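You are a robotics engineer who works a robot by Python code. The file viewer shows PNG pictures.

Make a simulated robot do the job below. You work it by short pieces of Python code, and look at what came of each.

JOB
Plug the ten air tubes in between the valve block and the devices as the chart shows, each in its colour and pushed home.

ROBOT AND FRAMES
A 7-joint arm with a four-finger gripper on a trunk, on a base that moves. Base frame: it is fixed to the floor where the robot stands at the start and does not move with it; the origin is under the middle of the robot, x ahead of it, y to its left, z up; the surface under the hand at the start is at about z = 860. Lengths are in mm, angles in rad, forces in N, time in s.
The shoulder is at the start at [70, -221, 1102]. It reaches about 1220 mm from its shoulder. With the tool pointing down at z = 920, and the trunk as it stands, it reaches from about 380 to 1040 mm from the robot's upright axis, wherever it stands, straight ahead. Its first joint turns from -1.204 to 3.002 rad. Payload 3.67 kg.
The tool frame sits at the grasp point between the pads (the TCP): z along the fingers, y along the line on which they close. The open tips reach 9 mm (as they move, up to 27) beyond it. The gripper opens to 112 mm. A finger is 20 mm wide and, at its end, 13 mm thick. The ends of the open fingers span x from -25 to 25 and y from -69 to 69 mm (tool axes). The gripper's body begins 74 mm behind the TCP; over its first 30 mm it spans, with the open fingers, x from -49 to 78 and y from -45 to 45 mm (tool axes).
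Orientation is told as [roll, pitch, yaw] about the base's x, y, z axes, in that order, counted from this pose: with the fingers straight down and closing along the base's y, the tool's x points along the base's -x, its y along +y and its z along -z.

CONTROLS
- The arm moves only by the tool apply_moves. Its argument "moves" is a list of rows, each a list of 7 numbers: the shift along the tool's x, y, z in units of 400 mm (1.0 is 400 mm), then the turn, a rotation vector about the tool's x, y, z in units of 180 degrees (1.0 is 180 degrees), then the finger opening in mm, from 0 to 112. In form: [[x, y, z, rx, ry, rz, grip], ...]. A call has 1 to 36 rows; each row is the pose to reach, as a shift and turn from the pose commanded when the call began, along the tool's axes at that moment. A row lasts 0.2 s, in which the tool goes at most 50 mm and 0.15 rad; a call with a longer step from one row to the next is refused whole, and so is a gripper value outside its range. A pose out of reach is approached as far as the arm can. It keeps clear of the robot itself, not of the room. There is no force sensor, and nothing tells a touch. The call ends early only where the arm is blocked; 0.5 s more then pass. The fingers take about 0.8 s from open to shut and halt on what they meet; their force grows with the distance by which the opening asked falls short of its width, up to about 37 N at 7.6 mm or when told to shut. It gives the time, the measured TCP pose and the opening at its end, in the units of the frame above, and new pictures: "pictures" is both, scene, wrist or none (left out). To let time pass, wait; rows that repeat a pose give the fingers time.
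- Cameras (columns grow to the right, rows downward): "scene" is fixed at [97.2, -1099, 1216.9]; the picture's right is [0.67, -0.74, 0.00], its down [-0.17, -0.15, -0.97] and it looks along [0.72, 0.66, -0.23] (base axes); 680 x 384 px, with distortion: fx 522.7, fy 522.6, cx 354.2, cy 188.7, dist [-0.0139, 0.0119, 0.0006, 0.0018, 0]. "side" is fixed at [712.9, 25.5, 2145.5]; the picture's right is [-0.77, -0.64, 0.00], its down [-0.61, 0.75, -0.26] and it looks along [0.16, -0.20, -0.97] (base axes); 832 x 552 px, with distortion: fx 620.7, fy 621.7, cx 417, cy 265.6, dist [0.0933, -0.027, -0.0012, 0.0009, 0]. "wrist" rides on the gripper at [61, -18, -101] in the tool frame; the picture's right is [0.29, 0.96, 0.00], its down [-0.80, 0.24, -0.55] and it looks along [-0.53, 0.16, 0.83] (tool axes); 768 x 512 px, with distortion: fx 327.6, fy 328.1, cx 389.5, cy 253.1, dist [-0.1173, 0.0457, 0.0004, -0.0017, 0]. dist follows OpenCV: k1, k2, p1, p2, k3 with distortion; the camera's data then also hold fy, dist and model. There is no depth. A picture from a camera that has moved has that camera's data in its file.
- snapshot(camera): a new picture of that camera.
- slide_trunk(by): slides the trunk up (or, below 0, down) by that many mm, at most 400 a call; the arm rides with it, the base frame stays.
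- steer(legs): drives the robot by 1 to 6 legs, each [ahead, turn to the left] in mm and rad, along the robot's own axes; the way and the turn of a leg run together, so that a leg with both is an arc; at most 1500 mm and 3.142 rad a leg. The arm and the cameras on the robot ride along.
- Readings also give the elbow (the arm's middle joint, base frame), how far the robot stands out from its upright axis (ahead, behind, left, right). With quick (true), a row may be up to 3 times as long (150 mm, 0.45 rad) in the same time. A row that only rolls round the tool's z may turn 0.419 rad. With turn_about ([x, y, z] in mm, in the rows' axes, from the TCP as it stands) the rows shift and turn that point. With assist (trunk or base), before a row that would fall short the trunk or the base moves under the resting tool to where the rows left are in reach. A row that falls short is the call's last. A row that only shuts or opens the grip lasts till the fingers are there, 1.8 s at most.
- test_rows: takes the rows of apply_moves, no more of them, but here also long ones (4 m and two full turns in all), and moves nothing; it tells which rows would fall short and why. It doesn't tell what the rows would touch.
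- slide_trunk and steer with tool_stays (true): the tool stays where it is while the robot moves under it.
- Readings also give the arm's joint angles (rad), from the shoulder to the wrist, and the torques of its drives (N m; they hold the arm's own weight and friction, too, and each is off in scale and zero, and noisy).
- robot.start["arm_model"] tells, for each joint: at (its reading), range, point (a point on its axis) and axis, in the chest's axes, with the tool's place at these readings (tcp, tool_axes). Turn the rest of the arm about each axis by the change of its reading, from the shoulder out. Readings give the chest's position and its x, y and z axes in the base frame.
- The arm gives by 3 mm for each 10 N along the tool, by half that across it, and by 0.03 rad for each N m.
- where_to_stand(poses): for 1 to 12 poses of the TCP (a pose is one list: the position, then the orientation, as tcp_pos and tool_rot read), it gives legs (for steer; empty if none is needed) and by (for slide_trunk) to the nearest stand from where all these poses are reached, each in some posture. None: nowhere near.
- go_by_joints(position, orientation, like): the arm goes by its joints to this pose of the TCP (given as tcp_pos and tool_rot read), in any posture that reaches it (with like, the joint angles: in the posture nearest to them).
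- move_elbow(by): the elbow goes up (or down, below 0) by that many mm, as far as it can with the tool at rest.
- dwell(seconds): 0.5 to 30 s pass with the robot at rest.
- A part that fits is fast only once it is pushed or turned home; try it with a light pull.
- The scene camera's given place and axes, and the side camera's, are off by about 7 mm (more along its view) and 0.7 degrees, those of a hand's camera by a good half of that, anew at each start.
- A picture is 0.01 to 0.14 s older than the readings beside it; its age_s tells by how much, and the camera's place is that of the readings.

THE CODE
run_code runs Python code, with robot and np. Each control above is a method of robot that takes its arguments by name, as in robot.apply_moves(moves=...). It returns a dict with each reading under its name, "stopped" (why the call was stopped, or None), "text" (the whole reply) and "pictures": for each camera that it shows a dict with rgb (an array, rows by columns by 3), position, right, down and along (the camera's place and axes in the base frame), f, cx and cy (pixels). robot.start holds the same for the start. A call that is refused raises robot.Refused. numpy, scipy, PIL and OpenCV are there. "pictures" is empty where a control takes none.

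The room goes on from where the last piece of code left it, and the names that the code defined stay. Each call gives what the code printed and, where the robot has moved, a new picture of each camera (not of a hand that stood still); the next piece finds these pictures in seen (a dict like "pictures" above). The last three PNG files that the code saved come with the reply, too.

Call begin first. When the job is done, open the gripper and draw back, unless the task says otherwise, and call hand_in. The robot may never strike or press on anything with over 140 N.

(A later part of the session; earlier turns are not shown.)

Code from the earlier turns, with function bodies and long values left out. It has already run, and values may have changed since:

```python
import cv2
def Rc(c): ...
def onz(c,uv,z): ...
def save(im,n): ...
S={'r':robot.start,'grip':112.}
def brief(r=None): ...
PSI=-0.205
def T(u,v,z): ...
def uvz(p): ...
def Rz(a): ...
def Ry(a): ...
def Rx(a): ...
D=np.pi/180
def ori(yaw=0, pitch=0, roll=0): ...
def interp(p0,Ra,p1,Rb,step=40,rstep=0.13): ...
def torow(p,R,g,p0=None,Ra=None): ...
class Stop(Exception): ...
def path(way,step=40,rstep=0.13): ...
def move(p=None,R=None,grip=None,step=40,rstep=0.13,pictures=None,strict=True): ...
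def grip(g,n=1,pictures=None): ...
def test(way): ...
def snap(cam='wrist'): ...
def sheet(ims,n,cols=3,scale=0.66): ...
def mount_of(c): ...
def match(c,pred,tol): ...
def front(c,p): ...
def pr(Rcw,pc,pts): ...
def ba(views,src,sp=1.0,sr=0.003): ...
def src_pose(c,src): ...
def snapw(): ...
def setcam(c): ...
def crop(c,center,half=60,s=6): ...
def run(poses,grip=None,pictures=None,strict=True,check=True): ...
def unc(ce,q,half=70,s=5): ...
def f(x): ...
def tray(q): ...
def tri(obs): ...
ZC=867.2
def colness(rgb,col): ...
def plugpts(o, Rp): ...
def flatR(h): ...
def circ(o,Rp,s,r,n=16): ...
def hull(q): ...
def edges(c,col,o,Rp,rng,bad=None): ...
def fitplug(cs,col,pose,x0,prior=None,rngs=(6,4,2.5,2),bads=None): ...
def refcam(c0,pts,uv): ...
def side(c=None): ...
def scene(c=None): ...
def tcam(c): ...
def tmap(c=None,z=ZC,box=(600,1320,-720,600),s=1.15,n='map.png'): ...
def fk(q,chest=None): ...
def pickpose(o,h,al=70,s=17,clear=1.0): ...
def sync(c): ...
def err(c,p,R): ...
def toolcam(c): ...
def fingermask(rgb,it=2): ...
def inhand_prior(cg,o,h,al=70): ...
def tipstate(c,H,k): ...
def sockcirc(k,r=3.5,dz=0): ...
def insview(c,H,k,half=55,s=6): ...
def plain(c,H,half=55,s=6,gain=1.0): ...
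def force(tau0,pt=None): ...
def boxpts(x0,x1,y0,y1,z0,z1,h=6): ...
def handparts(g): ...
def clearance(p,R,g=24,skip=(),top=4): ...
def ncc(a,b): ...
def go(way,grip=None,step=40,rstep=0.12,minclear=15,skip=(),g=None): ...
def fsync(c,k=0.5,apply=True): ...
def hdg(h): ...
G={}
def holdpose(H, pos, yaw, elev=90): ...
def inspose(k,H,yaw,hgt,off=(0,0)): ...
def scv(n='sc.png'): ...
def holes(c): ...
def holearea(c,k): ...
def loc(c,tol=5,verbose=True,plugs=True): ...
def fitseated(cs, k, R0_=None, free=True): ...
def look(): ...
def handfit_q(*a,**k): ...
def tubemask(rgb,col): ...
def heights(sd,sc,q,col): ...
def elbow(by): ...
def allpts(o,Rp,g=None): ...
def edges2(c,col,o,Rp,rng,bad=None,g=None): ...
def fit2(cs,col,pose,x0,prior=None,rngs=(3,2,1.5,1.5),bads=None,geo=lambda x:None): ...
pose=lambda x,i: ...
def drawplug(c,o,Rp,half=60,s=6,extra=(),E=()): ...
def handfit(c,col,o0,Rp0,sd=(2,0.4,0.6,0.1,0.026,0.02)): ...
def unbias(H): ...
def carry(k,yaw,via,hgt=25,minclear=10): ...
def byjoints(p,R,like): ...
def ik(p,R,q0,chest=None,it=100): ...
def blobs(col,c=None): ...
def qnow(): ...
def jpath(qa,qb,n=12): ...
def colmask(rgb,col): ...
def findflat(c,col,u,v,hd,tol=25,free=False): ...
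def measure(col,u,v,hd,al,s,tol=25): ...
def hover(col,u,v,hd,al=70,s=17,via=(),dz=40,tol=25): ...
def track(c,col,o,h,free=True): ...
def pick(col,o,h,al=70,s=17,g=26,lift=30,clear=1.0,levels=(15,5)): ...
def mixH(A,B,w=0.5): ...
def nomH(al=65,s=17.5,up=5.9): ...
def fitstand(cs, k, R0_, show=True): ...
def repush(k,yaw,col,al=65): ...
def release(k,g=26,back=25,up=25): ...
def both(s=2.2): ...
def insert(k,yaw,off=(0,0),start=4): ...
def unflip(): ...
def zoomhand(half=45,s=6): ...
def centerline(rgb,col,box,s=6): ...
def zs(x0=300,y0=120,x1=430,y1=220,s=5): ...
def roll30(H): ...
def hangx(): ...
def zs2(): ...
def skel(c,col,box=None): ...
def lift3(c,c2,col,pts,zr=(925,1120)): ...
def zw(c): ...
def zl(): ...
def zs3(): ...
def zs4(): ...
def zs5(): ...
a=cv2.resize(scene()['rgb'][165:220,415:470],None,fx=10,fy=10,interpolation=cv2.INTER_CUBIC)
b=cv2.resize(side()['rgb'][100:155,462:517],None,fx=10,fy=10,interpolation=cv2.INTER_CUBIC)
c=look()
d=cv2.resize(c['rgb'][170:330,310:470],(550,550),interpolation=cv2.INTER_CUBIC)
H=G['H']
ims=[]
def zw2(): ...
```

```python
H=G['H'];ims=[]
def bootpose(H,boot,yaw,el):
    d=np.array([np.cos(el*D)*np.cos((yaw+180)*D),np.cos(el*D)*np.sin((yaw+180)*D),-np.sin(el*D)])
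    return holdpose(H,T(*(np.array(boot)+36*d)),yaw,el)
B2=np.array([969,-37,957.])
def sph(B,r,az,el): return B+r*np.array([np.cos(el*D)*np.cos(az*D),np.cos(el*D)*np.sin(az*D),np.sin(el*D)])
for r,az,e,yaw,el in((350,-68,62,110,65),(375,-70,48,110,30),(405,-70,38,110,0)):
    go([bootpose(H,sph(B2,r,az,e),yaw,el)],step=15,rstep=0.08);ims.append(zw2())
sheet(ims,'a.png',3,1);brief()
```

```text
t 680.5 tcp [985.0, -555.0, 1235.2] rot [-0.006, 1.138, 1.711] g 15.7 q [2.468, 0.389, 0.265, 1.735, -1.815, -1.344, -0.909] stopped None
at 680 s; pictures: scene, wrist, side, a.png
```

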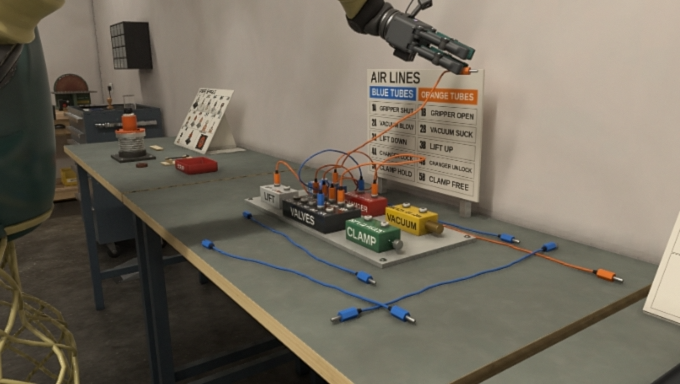

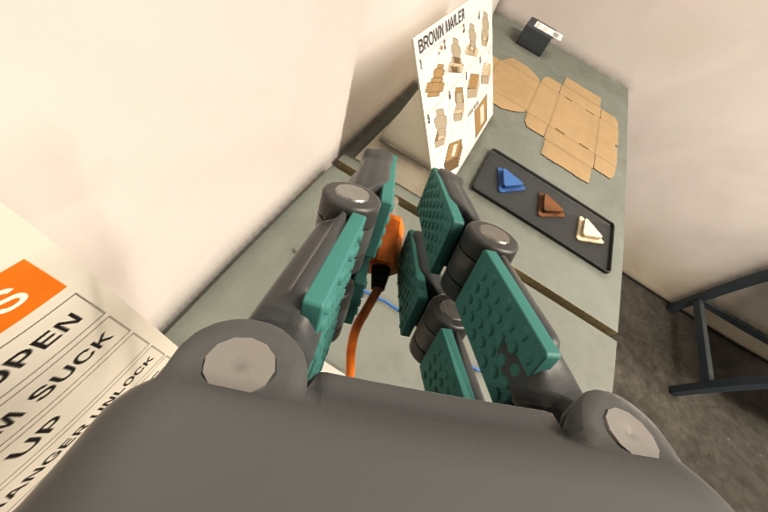

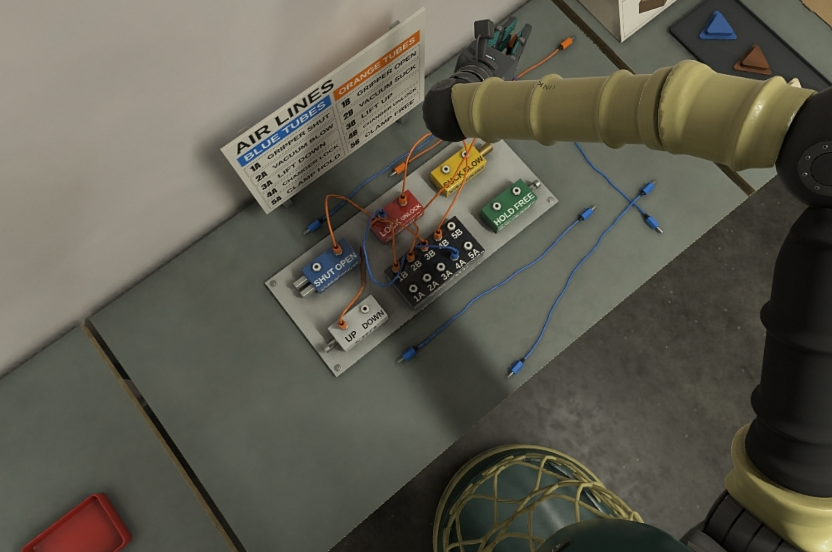

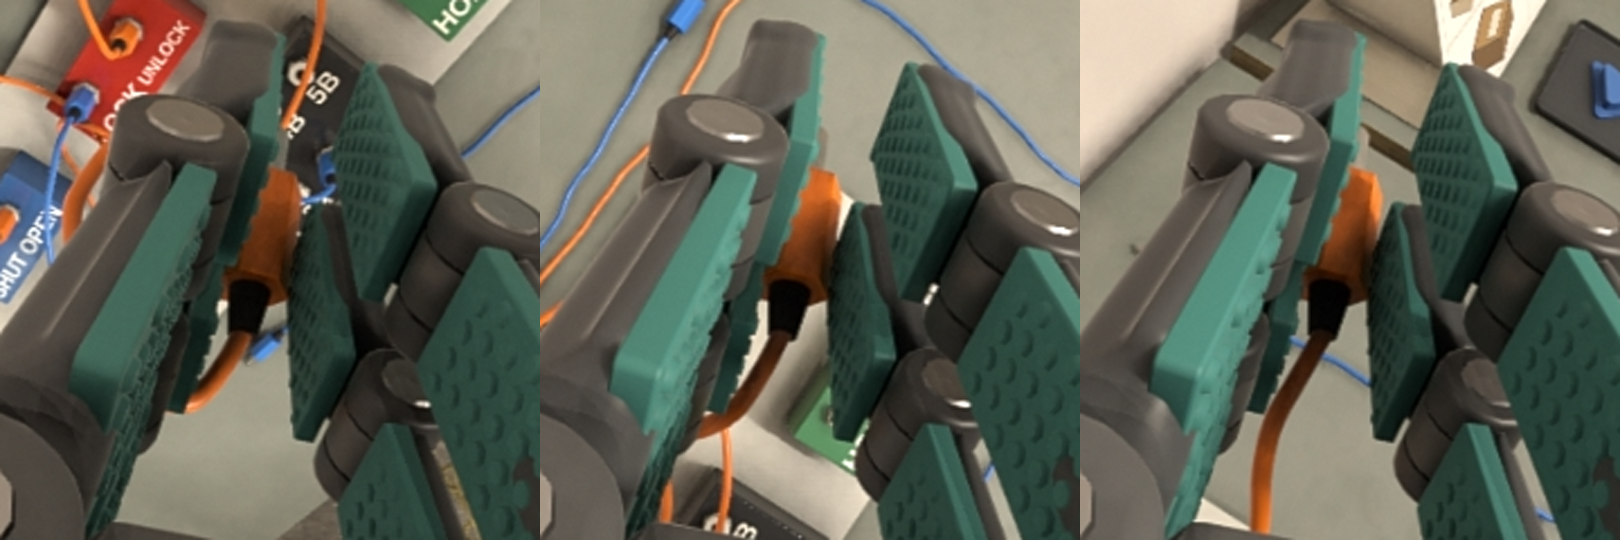

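```python
H=G['H']
go([holdpose(H,T(1085,-335,1110),103,40),holdpose(H,T(1072,-305,1010),95,85),holdpose(H,T(1072,-297,945),90,90)],step=18,rstep=0.08,minclear=5);save(both(),'x.png');brief()
def z3(x0,y0,x1,y1,n=70):
    a=cv2.resize(scene()['rgb'][y0:y0+n,x0:x0+n+10],None,fx=10,fy=10,interpolation=cv2.INTER_CUBIC)
    b=cv2.resize(side()['rgb'][y1:y1+n,x1:x1+n+10],None,fx=10,fy=10,interpolation=cv2.INTER_CUBIC)
    return np.hstack([a,b])
save(z3(370,150,415,125),'a.png')
```

```text
t 685.6 tcp [980.6, -536.8, 975.7] rot [-0.004, -0.431, 1.363] g 15.7 q [1.974, 0.925, 0.745, 1.361, -0.733, -1.079, -1.511] stopped None
at 686 s; pictures: scene, wrist, side, x.png, a.png
```

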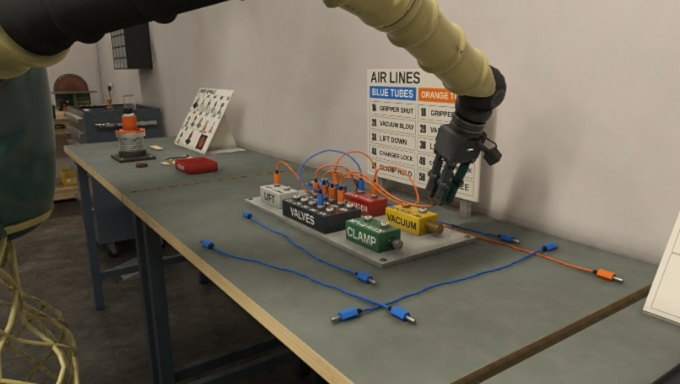

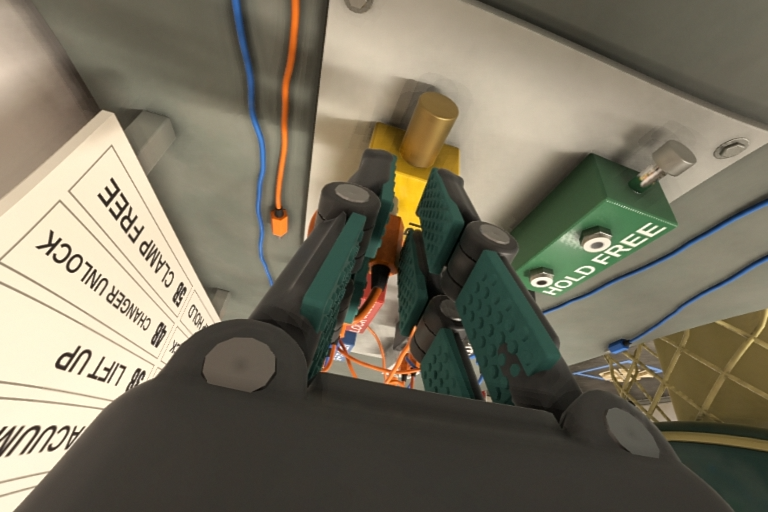

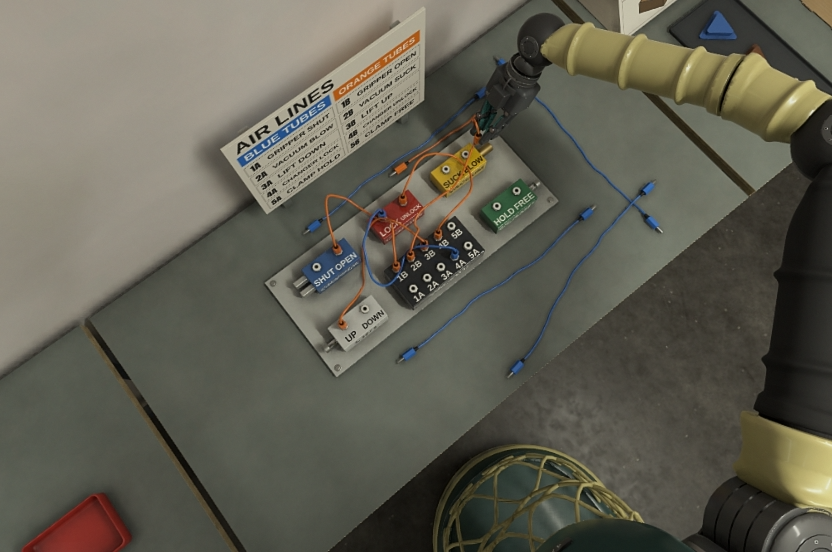

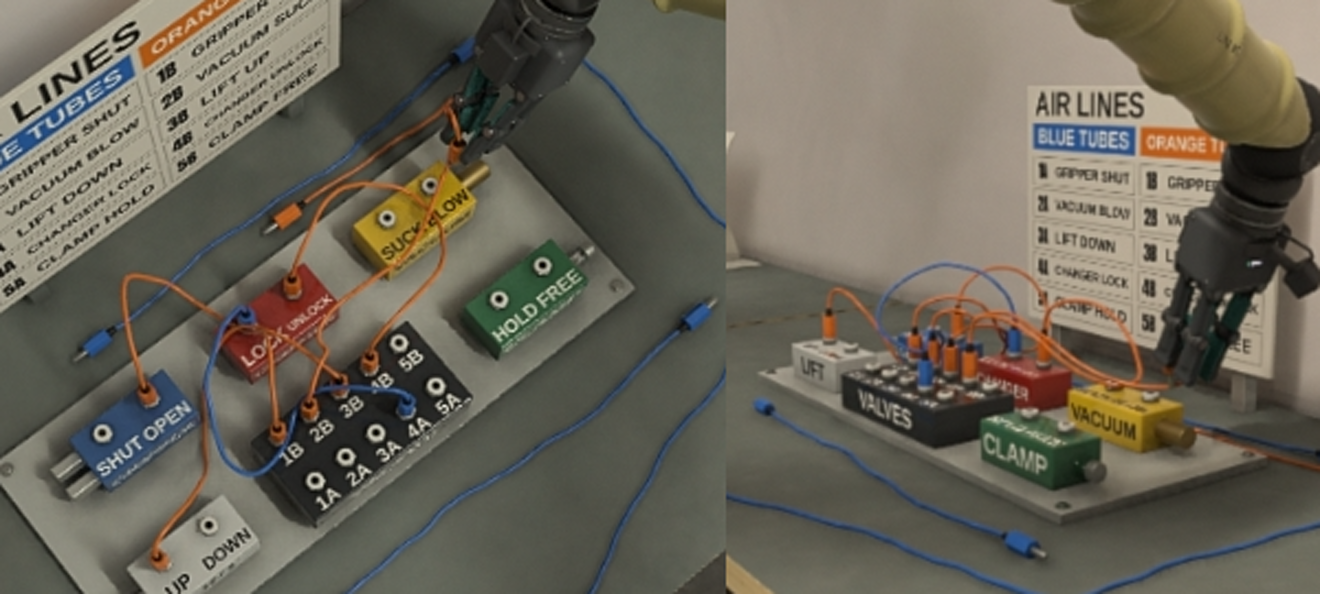

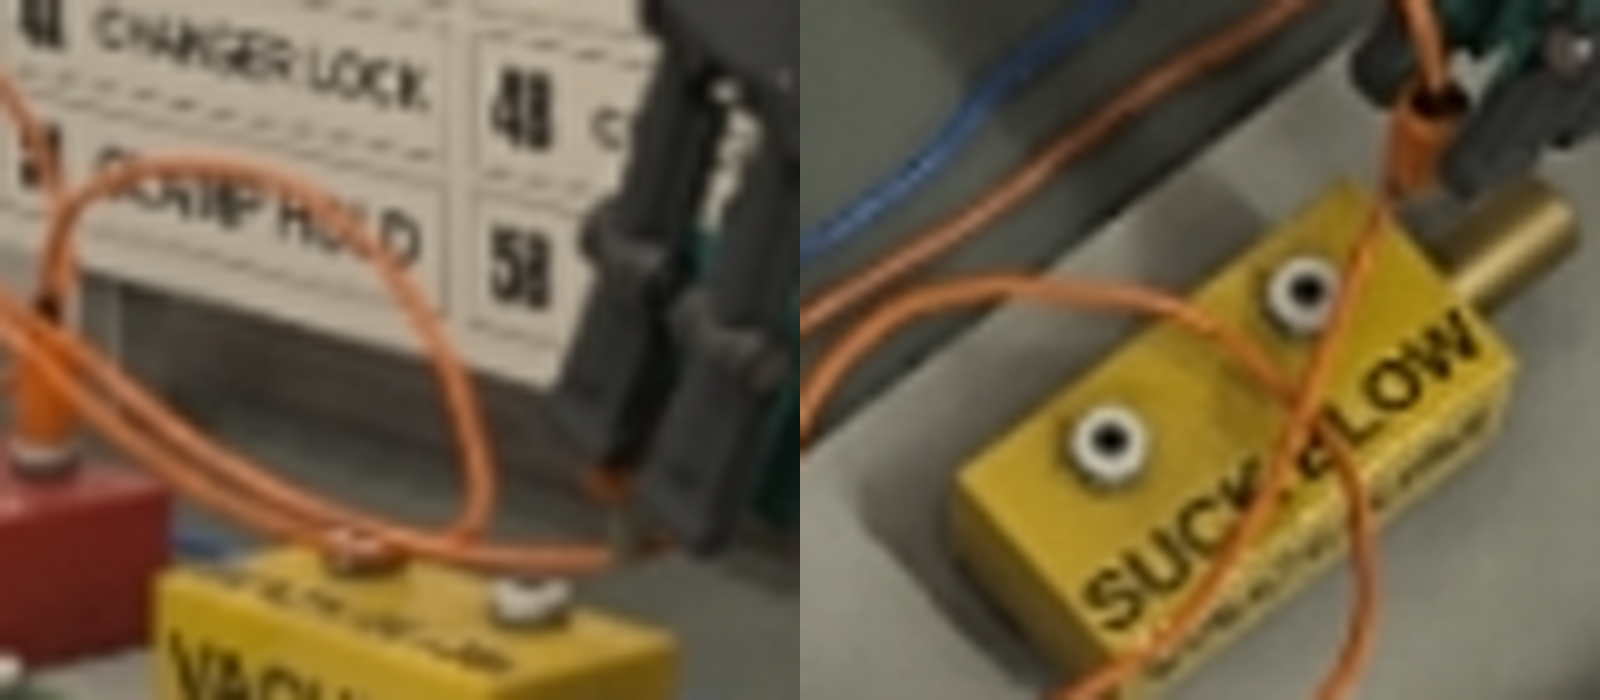

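```python
H=G['H'];ims=[]
go([holdpose(H,T(1065,-290,1060),95,95),holdpose(H,T(1045,-240,1170),100,90),bootpose(H,sph(B2,375,-70,48),110,30),bootpose(H,sph(B2,410,-68,30),108,0)],step=18,rstep=0.08,minclear=5);ims.append(zw2());a=both()
for r,az,e,yaw,el in((412,-68,20,85,20),(404,-68,14,60,60)):
    go([bootpose(H,sph(B2,r,az,e),yaw,el)],step=15,rstep=0.08);ims.append(zw2())
sheet(ims,'a.png',3,1);brief();save(np.vstack([a,both()]),'x.png')
```

```text
t 697.8 tcp [990.7, -639.0, 1063.6] rot [-0.001, 0.088, 0.845] g 15.7 q [2.11, 0.81, 0.654, 1.246, -1.108, -1.304, -0.841] stopped None
at 698 s; pictures: scene, wrist, side, a.png, x.png
```

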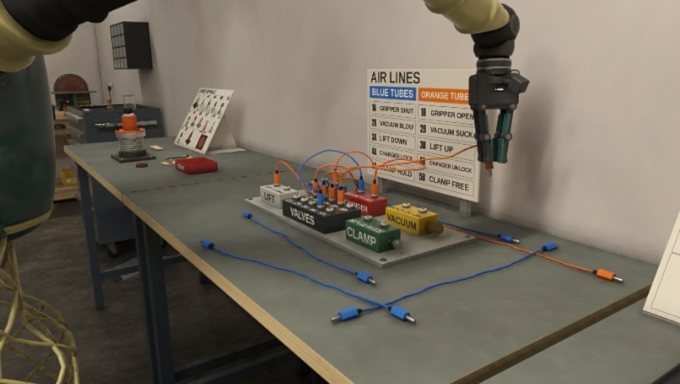

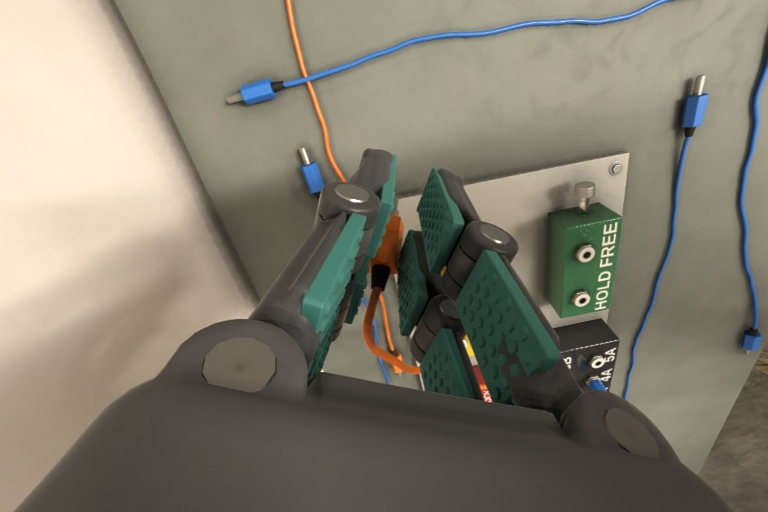

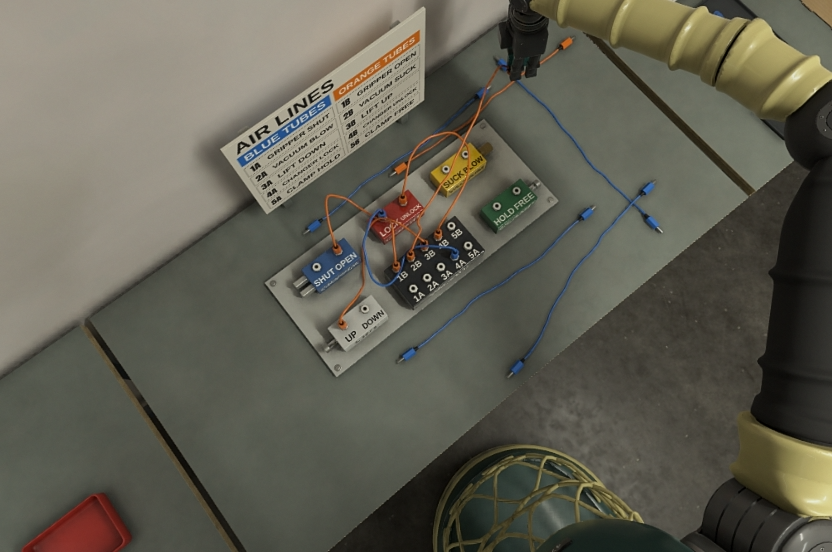

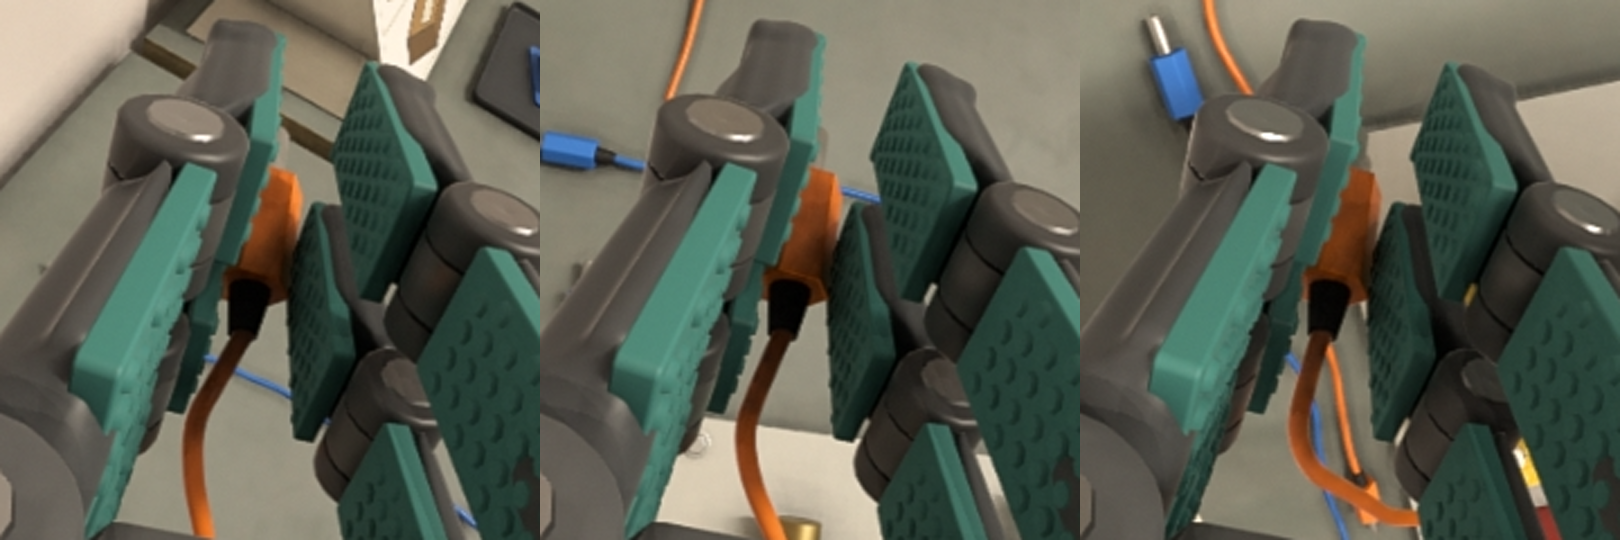

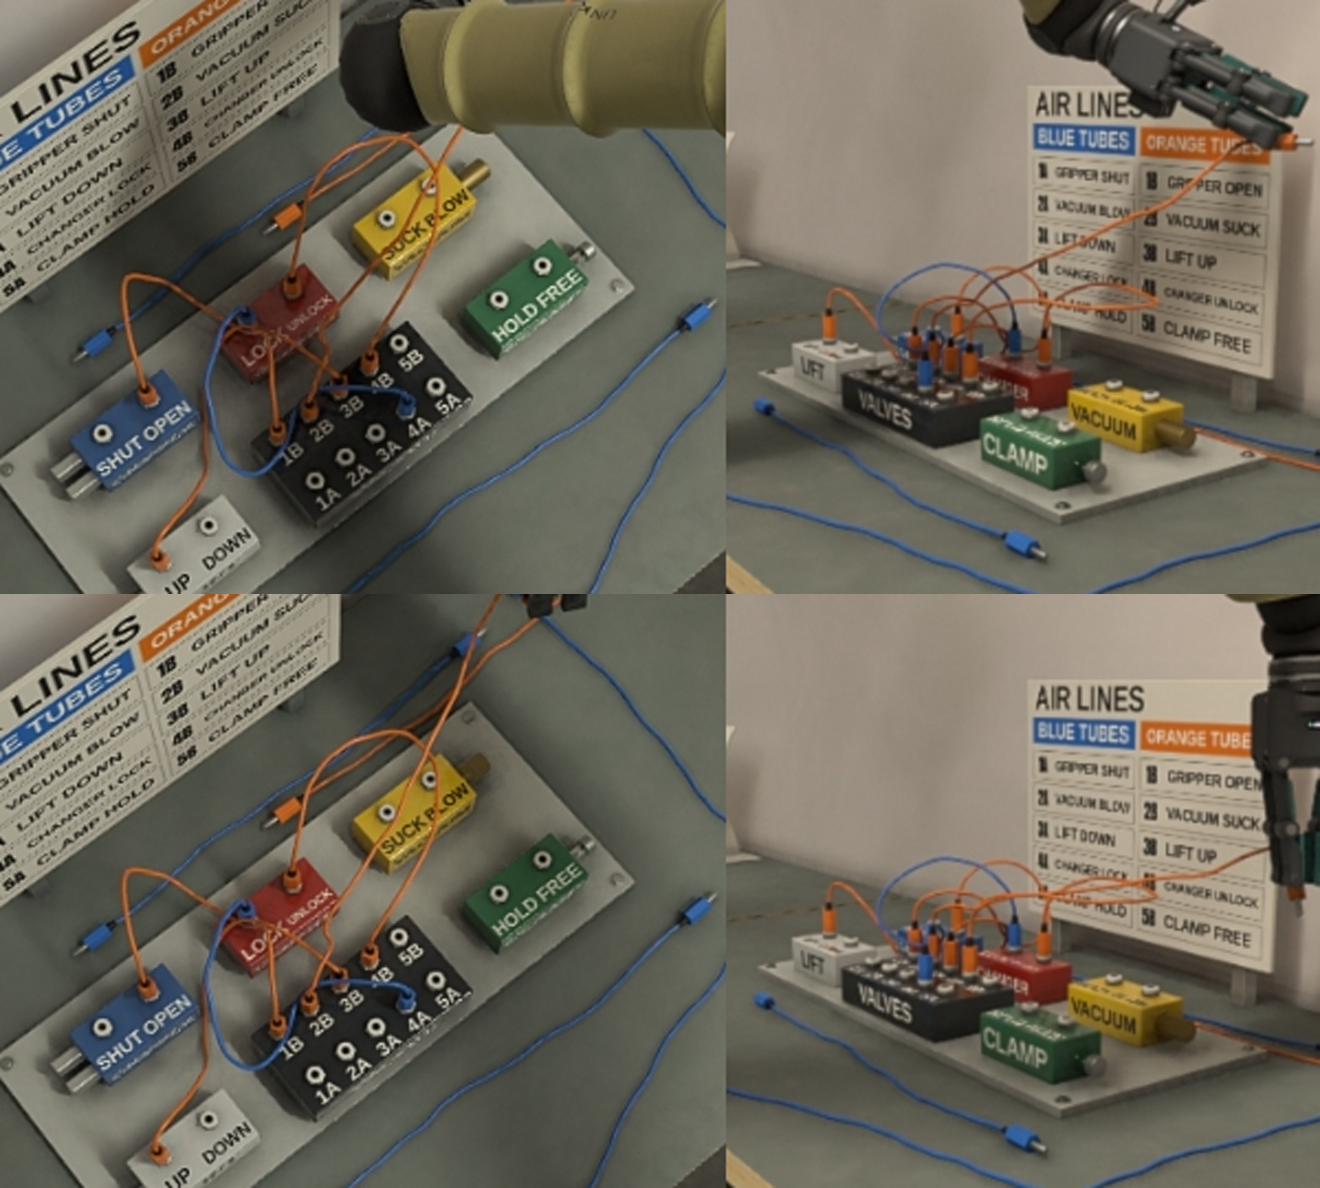

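```python
H=G['H'];print([(y,clearance(*inspose('SUCK',H,y,-16),16,skip=['SUCK'],top=1)[0][:3:2]) for y in(0,20,30,40,50,60,70,80,90,100)])
go([bootpose(H,sph(B2,398,-68,12),55,90)],step=15,rstep=0.08);ims=[both(1.8)]
go([holdpose(H,T(1085,-320,975),70,90)],step=15,rstep=0.08);ims.append(both(1.8))
go([holdpose(H,T(1078,-275,950),80,90)],step=15,rstep=0.08,minclear=5);ims.append(both(1.8))
save(np.vstack(ims),'x.png')
```

```text
[(0, (4.9, 'vac')), (20, (4.8, 'vac')), (30, (4.8, 'vac')), (40, (4.8, 'vac')), (50, (1.9, 'BLOW')), (60, (0.0, 'BLOW')), (70, (0.1, 'BLOW')), (80, (2.9, 'BLOW')), (90, (4.8, 'BLOW')), (100, (2.9, 'BLOW'))]
at 703 s; pictures: scene, wrist, side, x.png
```

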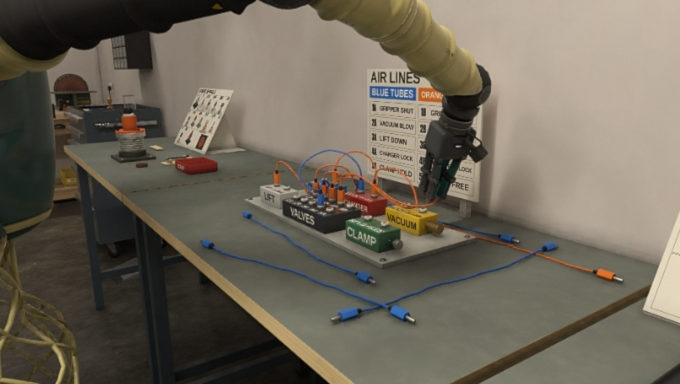

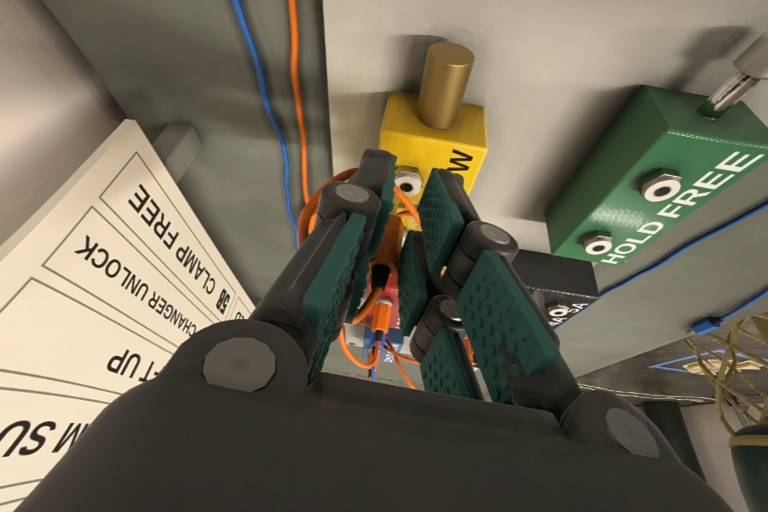

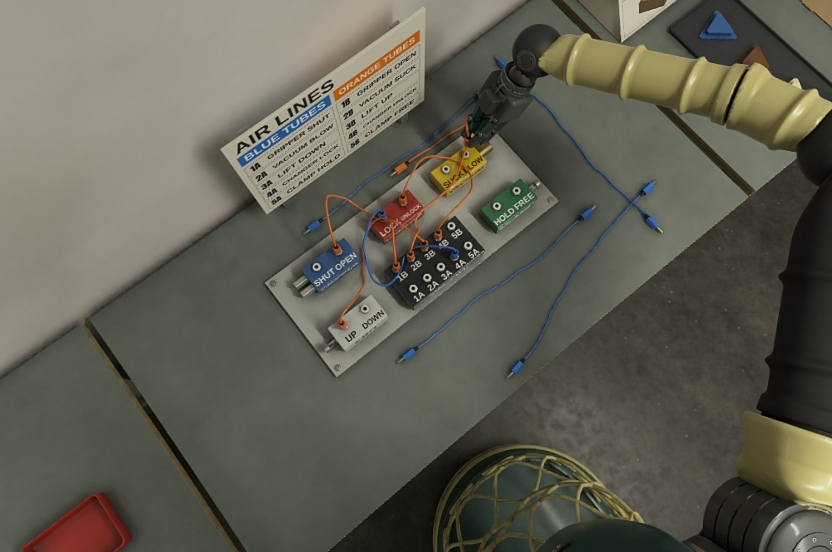

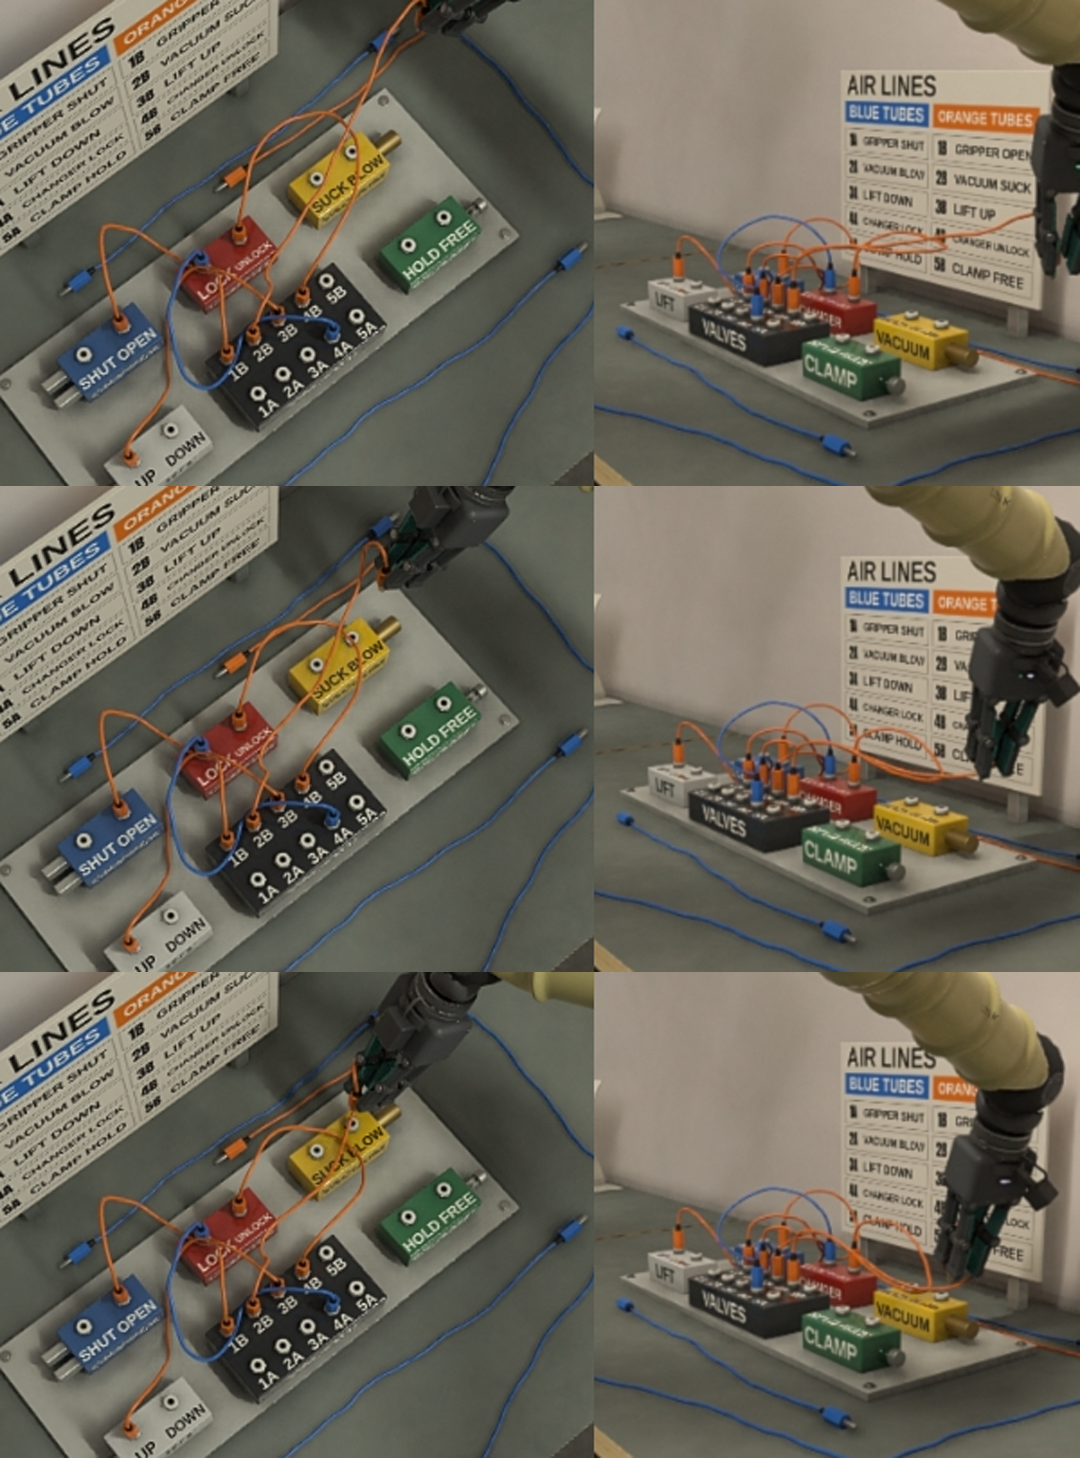

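```python
H=G['H'];ims=[]
go([holdpose(H,T(1070,-285,1060),90,95),holdpose(H,T(1045,-240,1170),100,90),bootpose(H,sph(B2,375,-72,48),108,30),bootpose(H,sph(B2,405,-80,35),100,0),bootpose(H,sph(B2,405,-105,30),85,0),bootpose(H,sph(B2,400,-122,15),75,0)],step=18,rstep=0.08,minclear=5);ims.append(zw2())
print(clearance(*pickpose(T(783,-362,ZC),PSI-100*D,65,17.5),20,skip=[('finger','table')],top=3))
go([holdpose(H,T(783,-362,910),80,0)],step=15,rstep=0.08,minclear=5);brief();save(both(),'x.png')
```

```text
[(19.3, 'knuckle', 'table'), (25.9, 'body', 'table'), (39.0, 'body', 'plate')]
t 717.3 tcp [701.6, -486.8, 938.2] rot [-0.008, 1.138, 1.179] g 15.7 q [2.115, 0.454, 0.236, 2.11, -1.651, -1.573, -0.033] stopped None
at 717 s; pictures: scene, wrist, side, x.png
```

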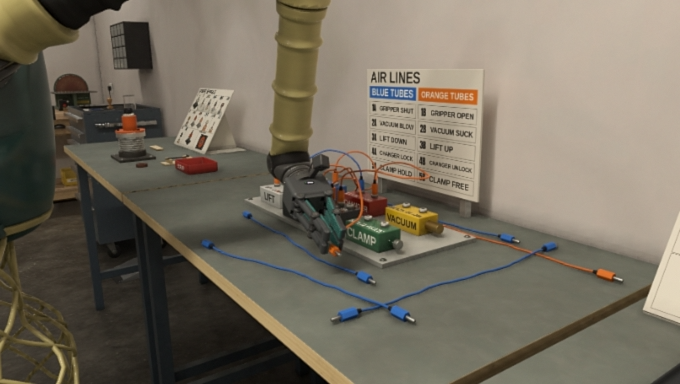

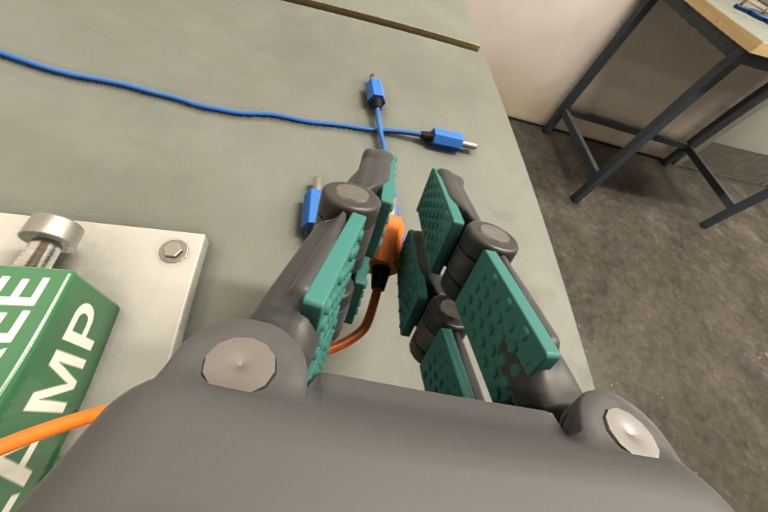

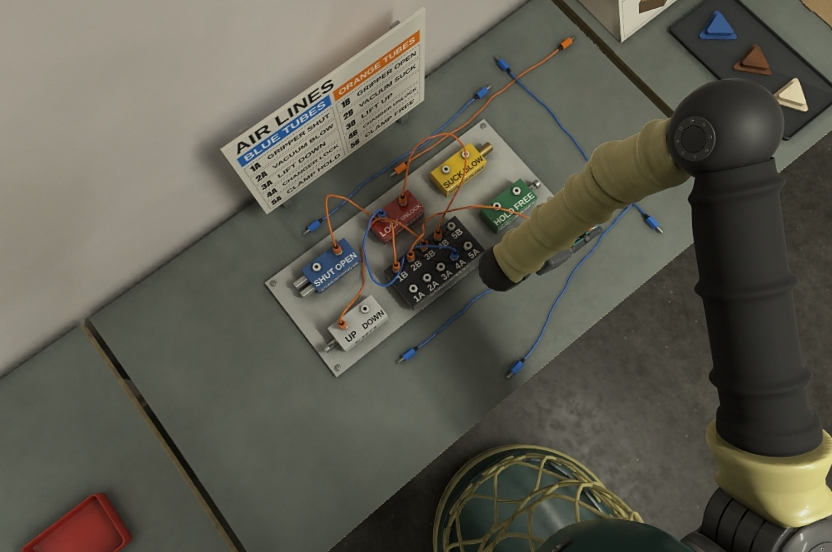

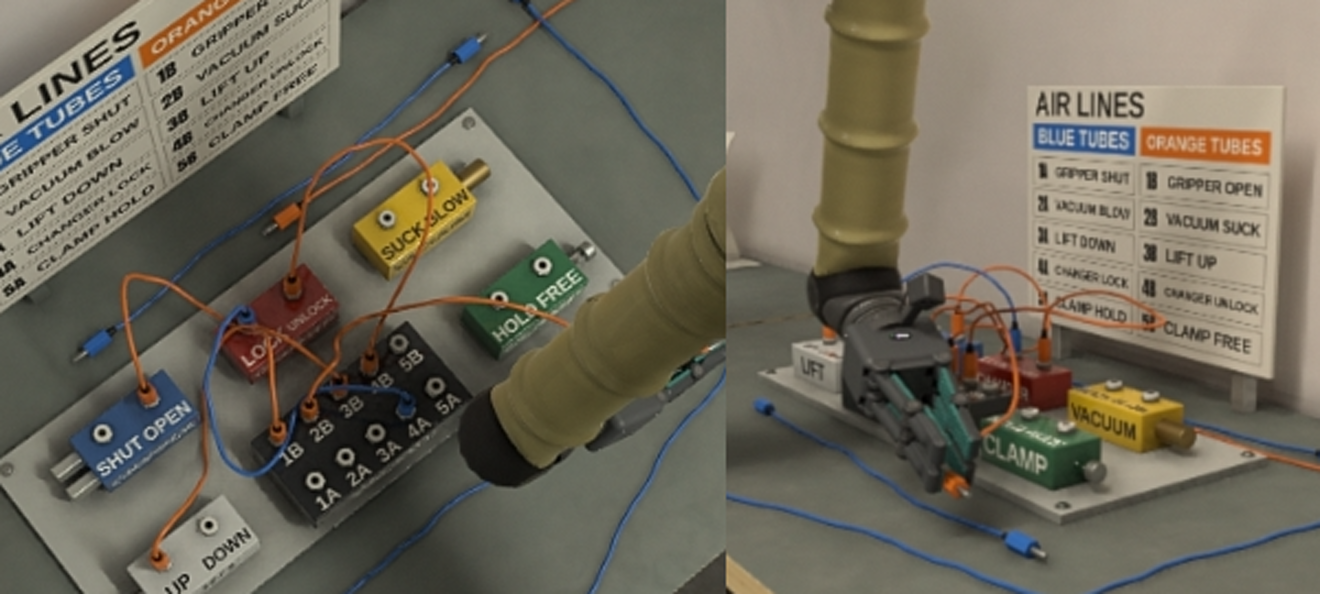

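```python
H=G['H'];c=look();fsync(c,0.7)
m=tubemask(c['rgb'],'b');r_,c_=np.nonzero(m);P=uvz(onz(c,np.c_[c_,r_].astype(float),862.3));P=P[(P[:,1]>-460)&(P[:,1]<-280)&(P[:,0]>700)&(P[:,0]<860)]
for v in range(-460,-280,20):
    q=P[(P[:,1]>=v)&(P[:,1]<v+20)];print(v,np.unique((q[:,0]/4).round()*4))
go([holdpose(H,T(784,-358,880),84,0)],step=10,minclear=3);c=look();fsync(c,0.7);print(uvz(c['p']+c['R']@H[0]))
```

```text
-460 [720. 724. 728. 760. 764.]
-440 [712. 716. 720. 724. 760. 764. 768. 772. 812. 816. 820.]
-420 [708. 712. 716. 720. 760. 764. 768. 772. 784. 788. 792. 812. 816. 820.
 824.]
-400 [756. 784. 788. 792. 796. 800. 816. 820. 824.]
-380 [780. 784. 788. 792. 796. 800. 804. 808.]
-360 [784. 788. 792. 796. 800. 804. 808. 812. 816.]
-340 [732. 736. 800. 804. 808. 812. 816.]
-320 [728. 732. 804. 808. 812.]
-300 [728. 812.]
[ 784.08626208 -357.21086522  878.99437261]
at 719 s; pictures: scene, wrist, side
```

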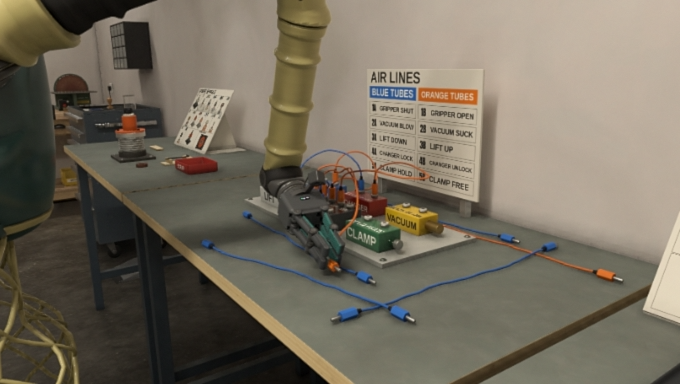

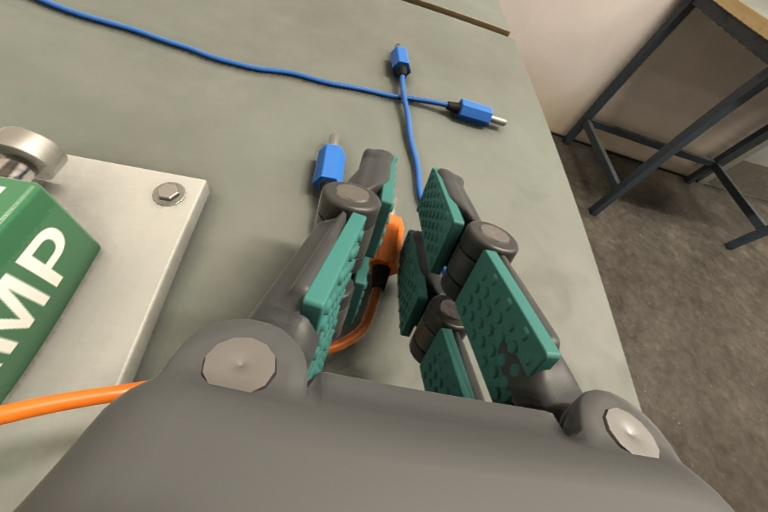

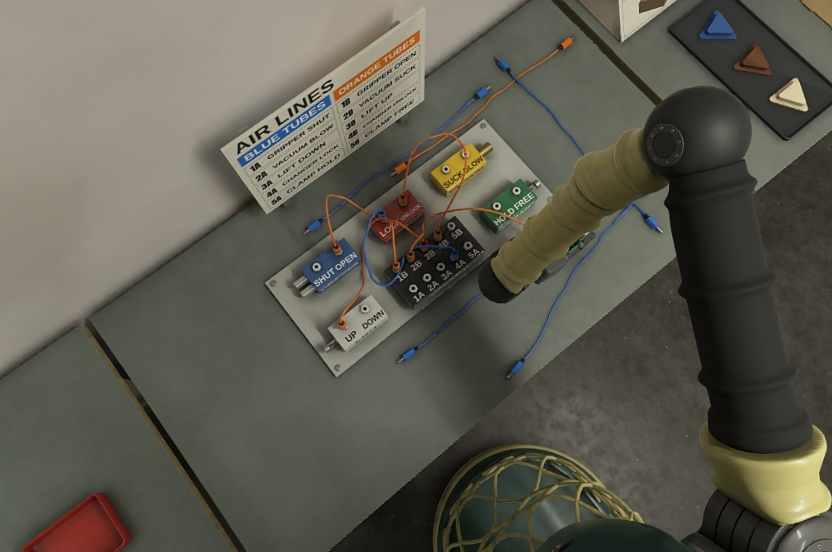

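```python
H=G['H'];tau0=np.array(S['r']['joint torques'])
go([holdpose(H,T(783,-358,868),84,0)],step=4,minclear=-1);print(force(tau0));ims=[zw2()]
grip(21);ims.append(zw2());robot.dwell(seconds=1.5);ims.append(zw2())
sheet(ims,'a.png',3,1);save(both(),'x.png')
```

```text
[ 0.1 -0.   0.2]
at 722 s; pictures: scene, wrist, side, a.png, x.png
```

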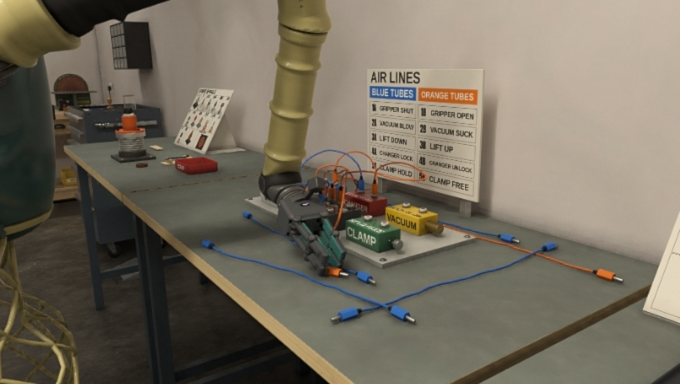

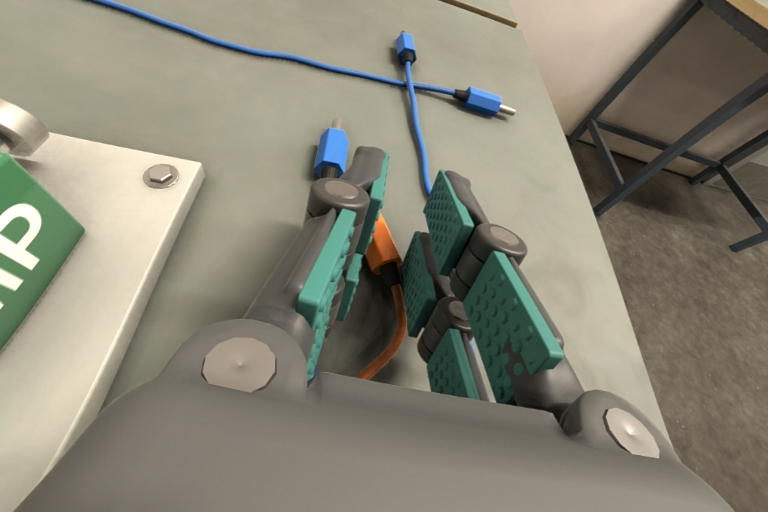

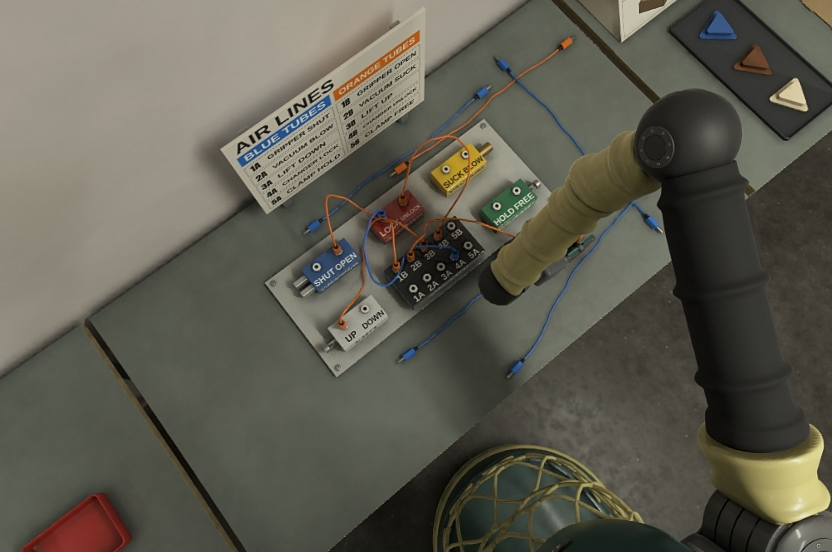

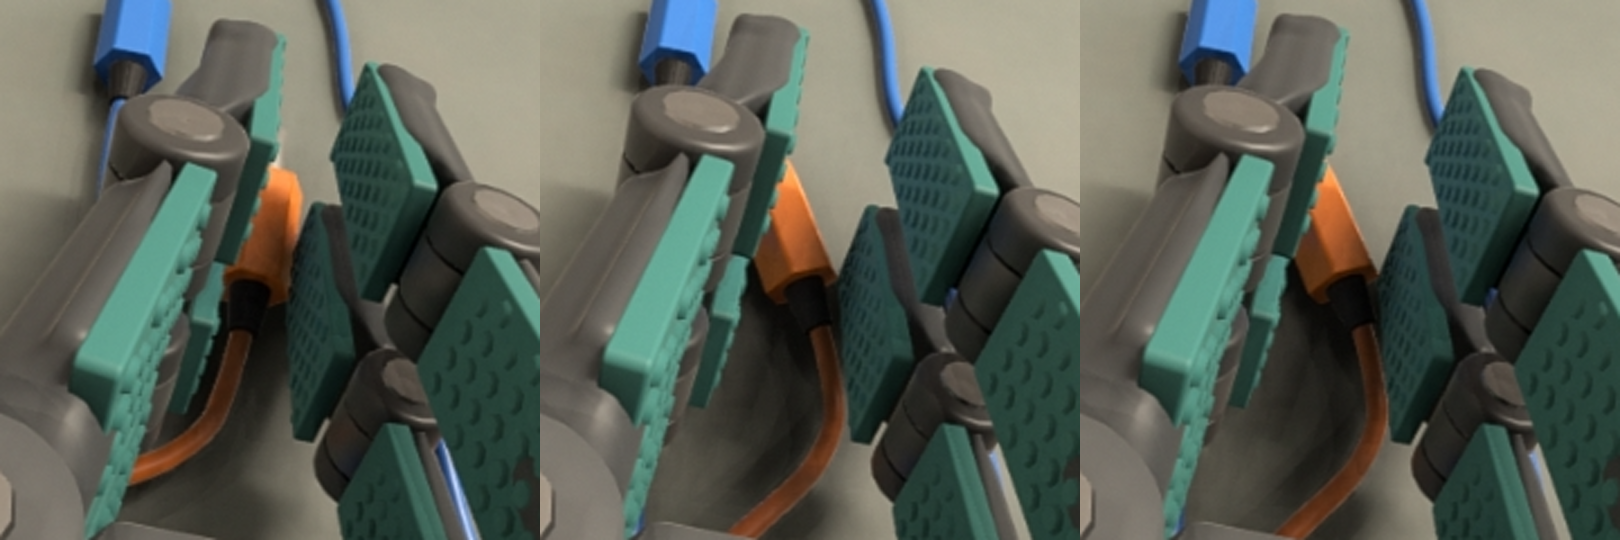

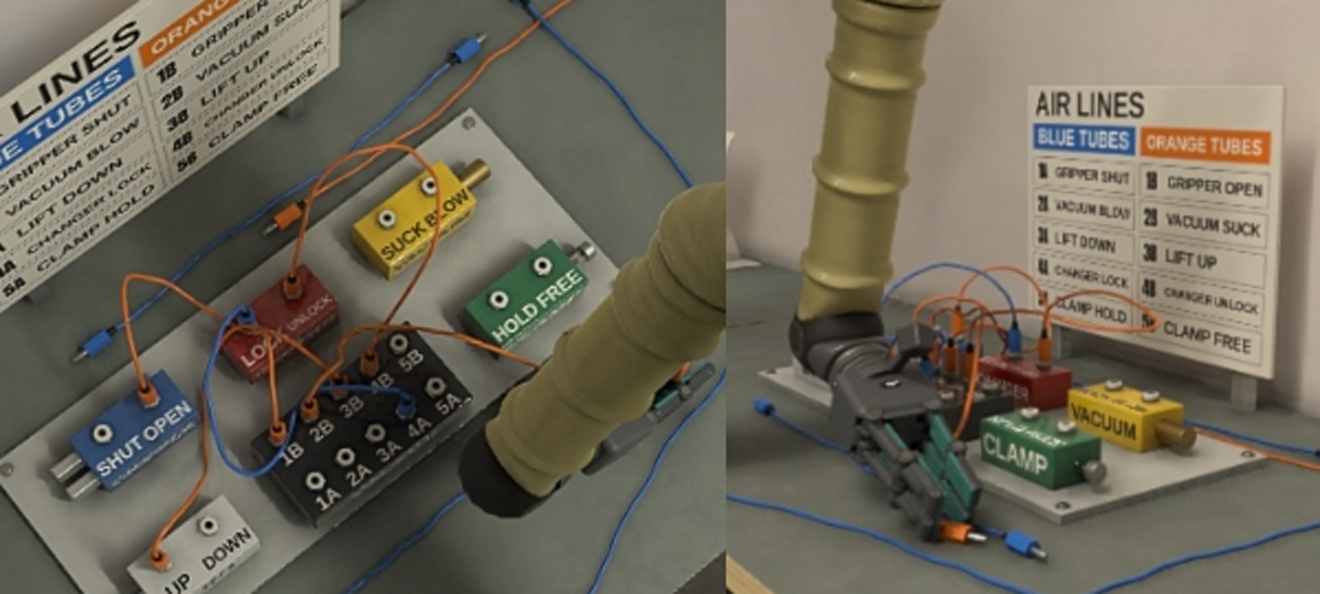

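```python
grip(17.5);c=look();ims=[zw2()]
o,h=findflat(c,'o',785,-345,-94,20,True);print(uvz(o).round(1),(h-PSI)/D);ims.append(cv2.resize(drawplug(c,o,flatR(h),55,5,E=G['E']),(540,540)))
p,R=pickpose(o,h,65,17.5);print('pose error',err(c,p,R))
sheet(ims,'a.png',2,1)
```

```text
plug front [ 790.2 -361.   867.2] heading -73.6 res 0.3 88
  free fit: shift [0.4 0.3 0.3] yaw,pitch,roll [ 0.5 -0.1 -4. ] res 0.22
[ 790.2 -361.   867.2] -73.60339260227921
pose error (array([4.05, 4.5 , 1.96]), array([-0.0033,  0.0009, -0.3852]))
at 722 s; pictures: scene, wrist, side, a.png
```

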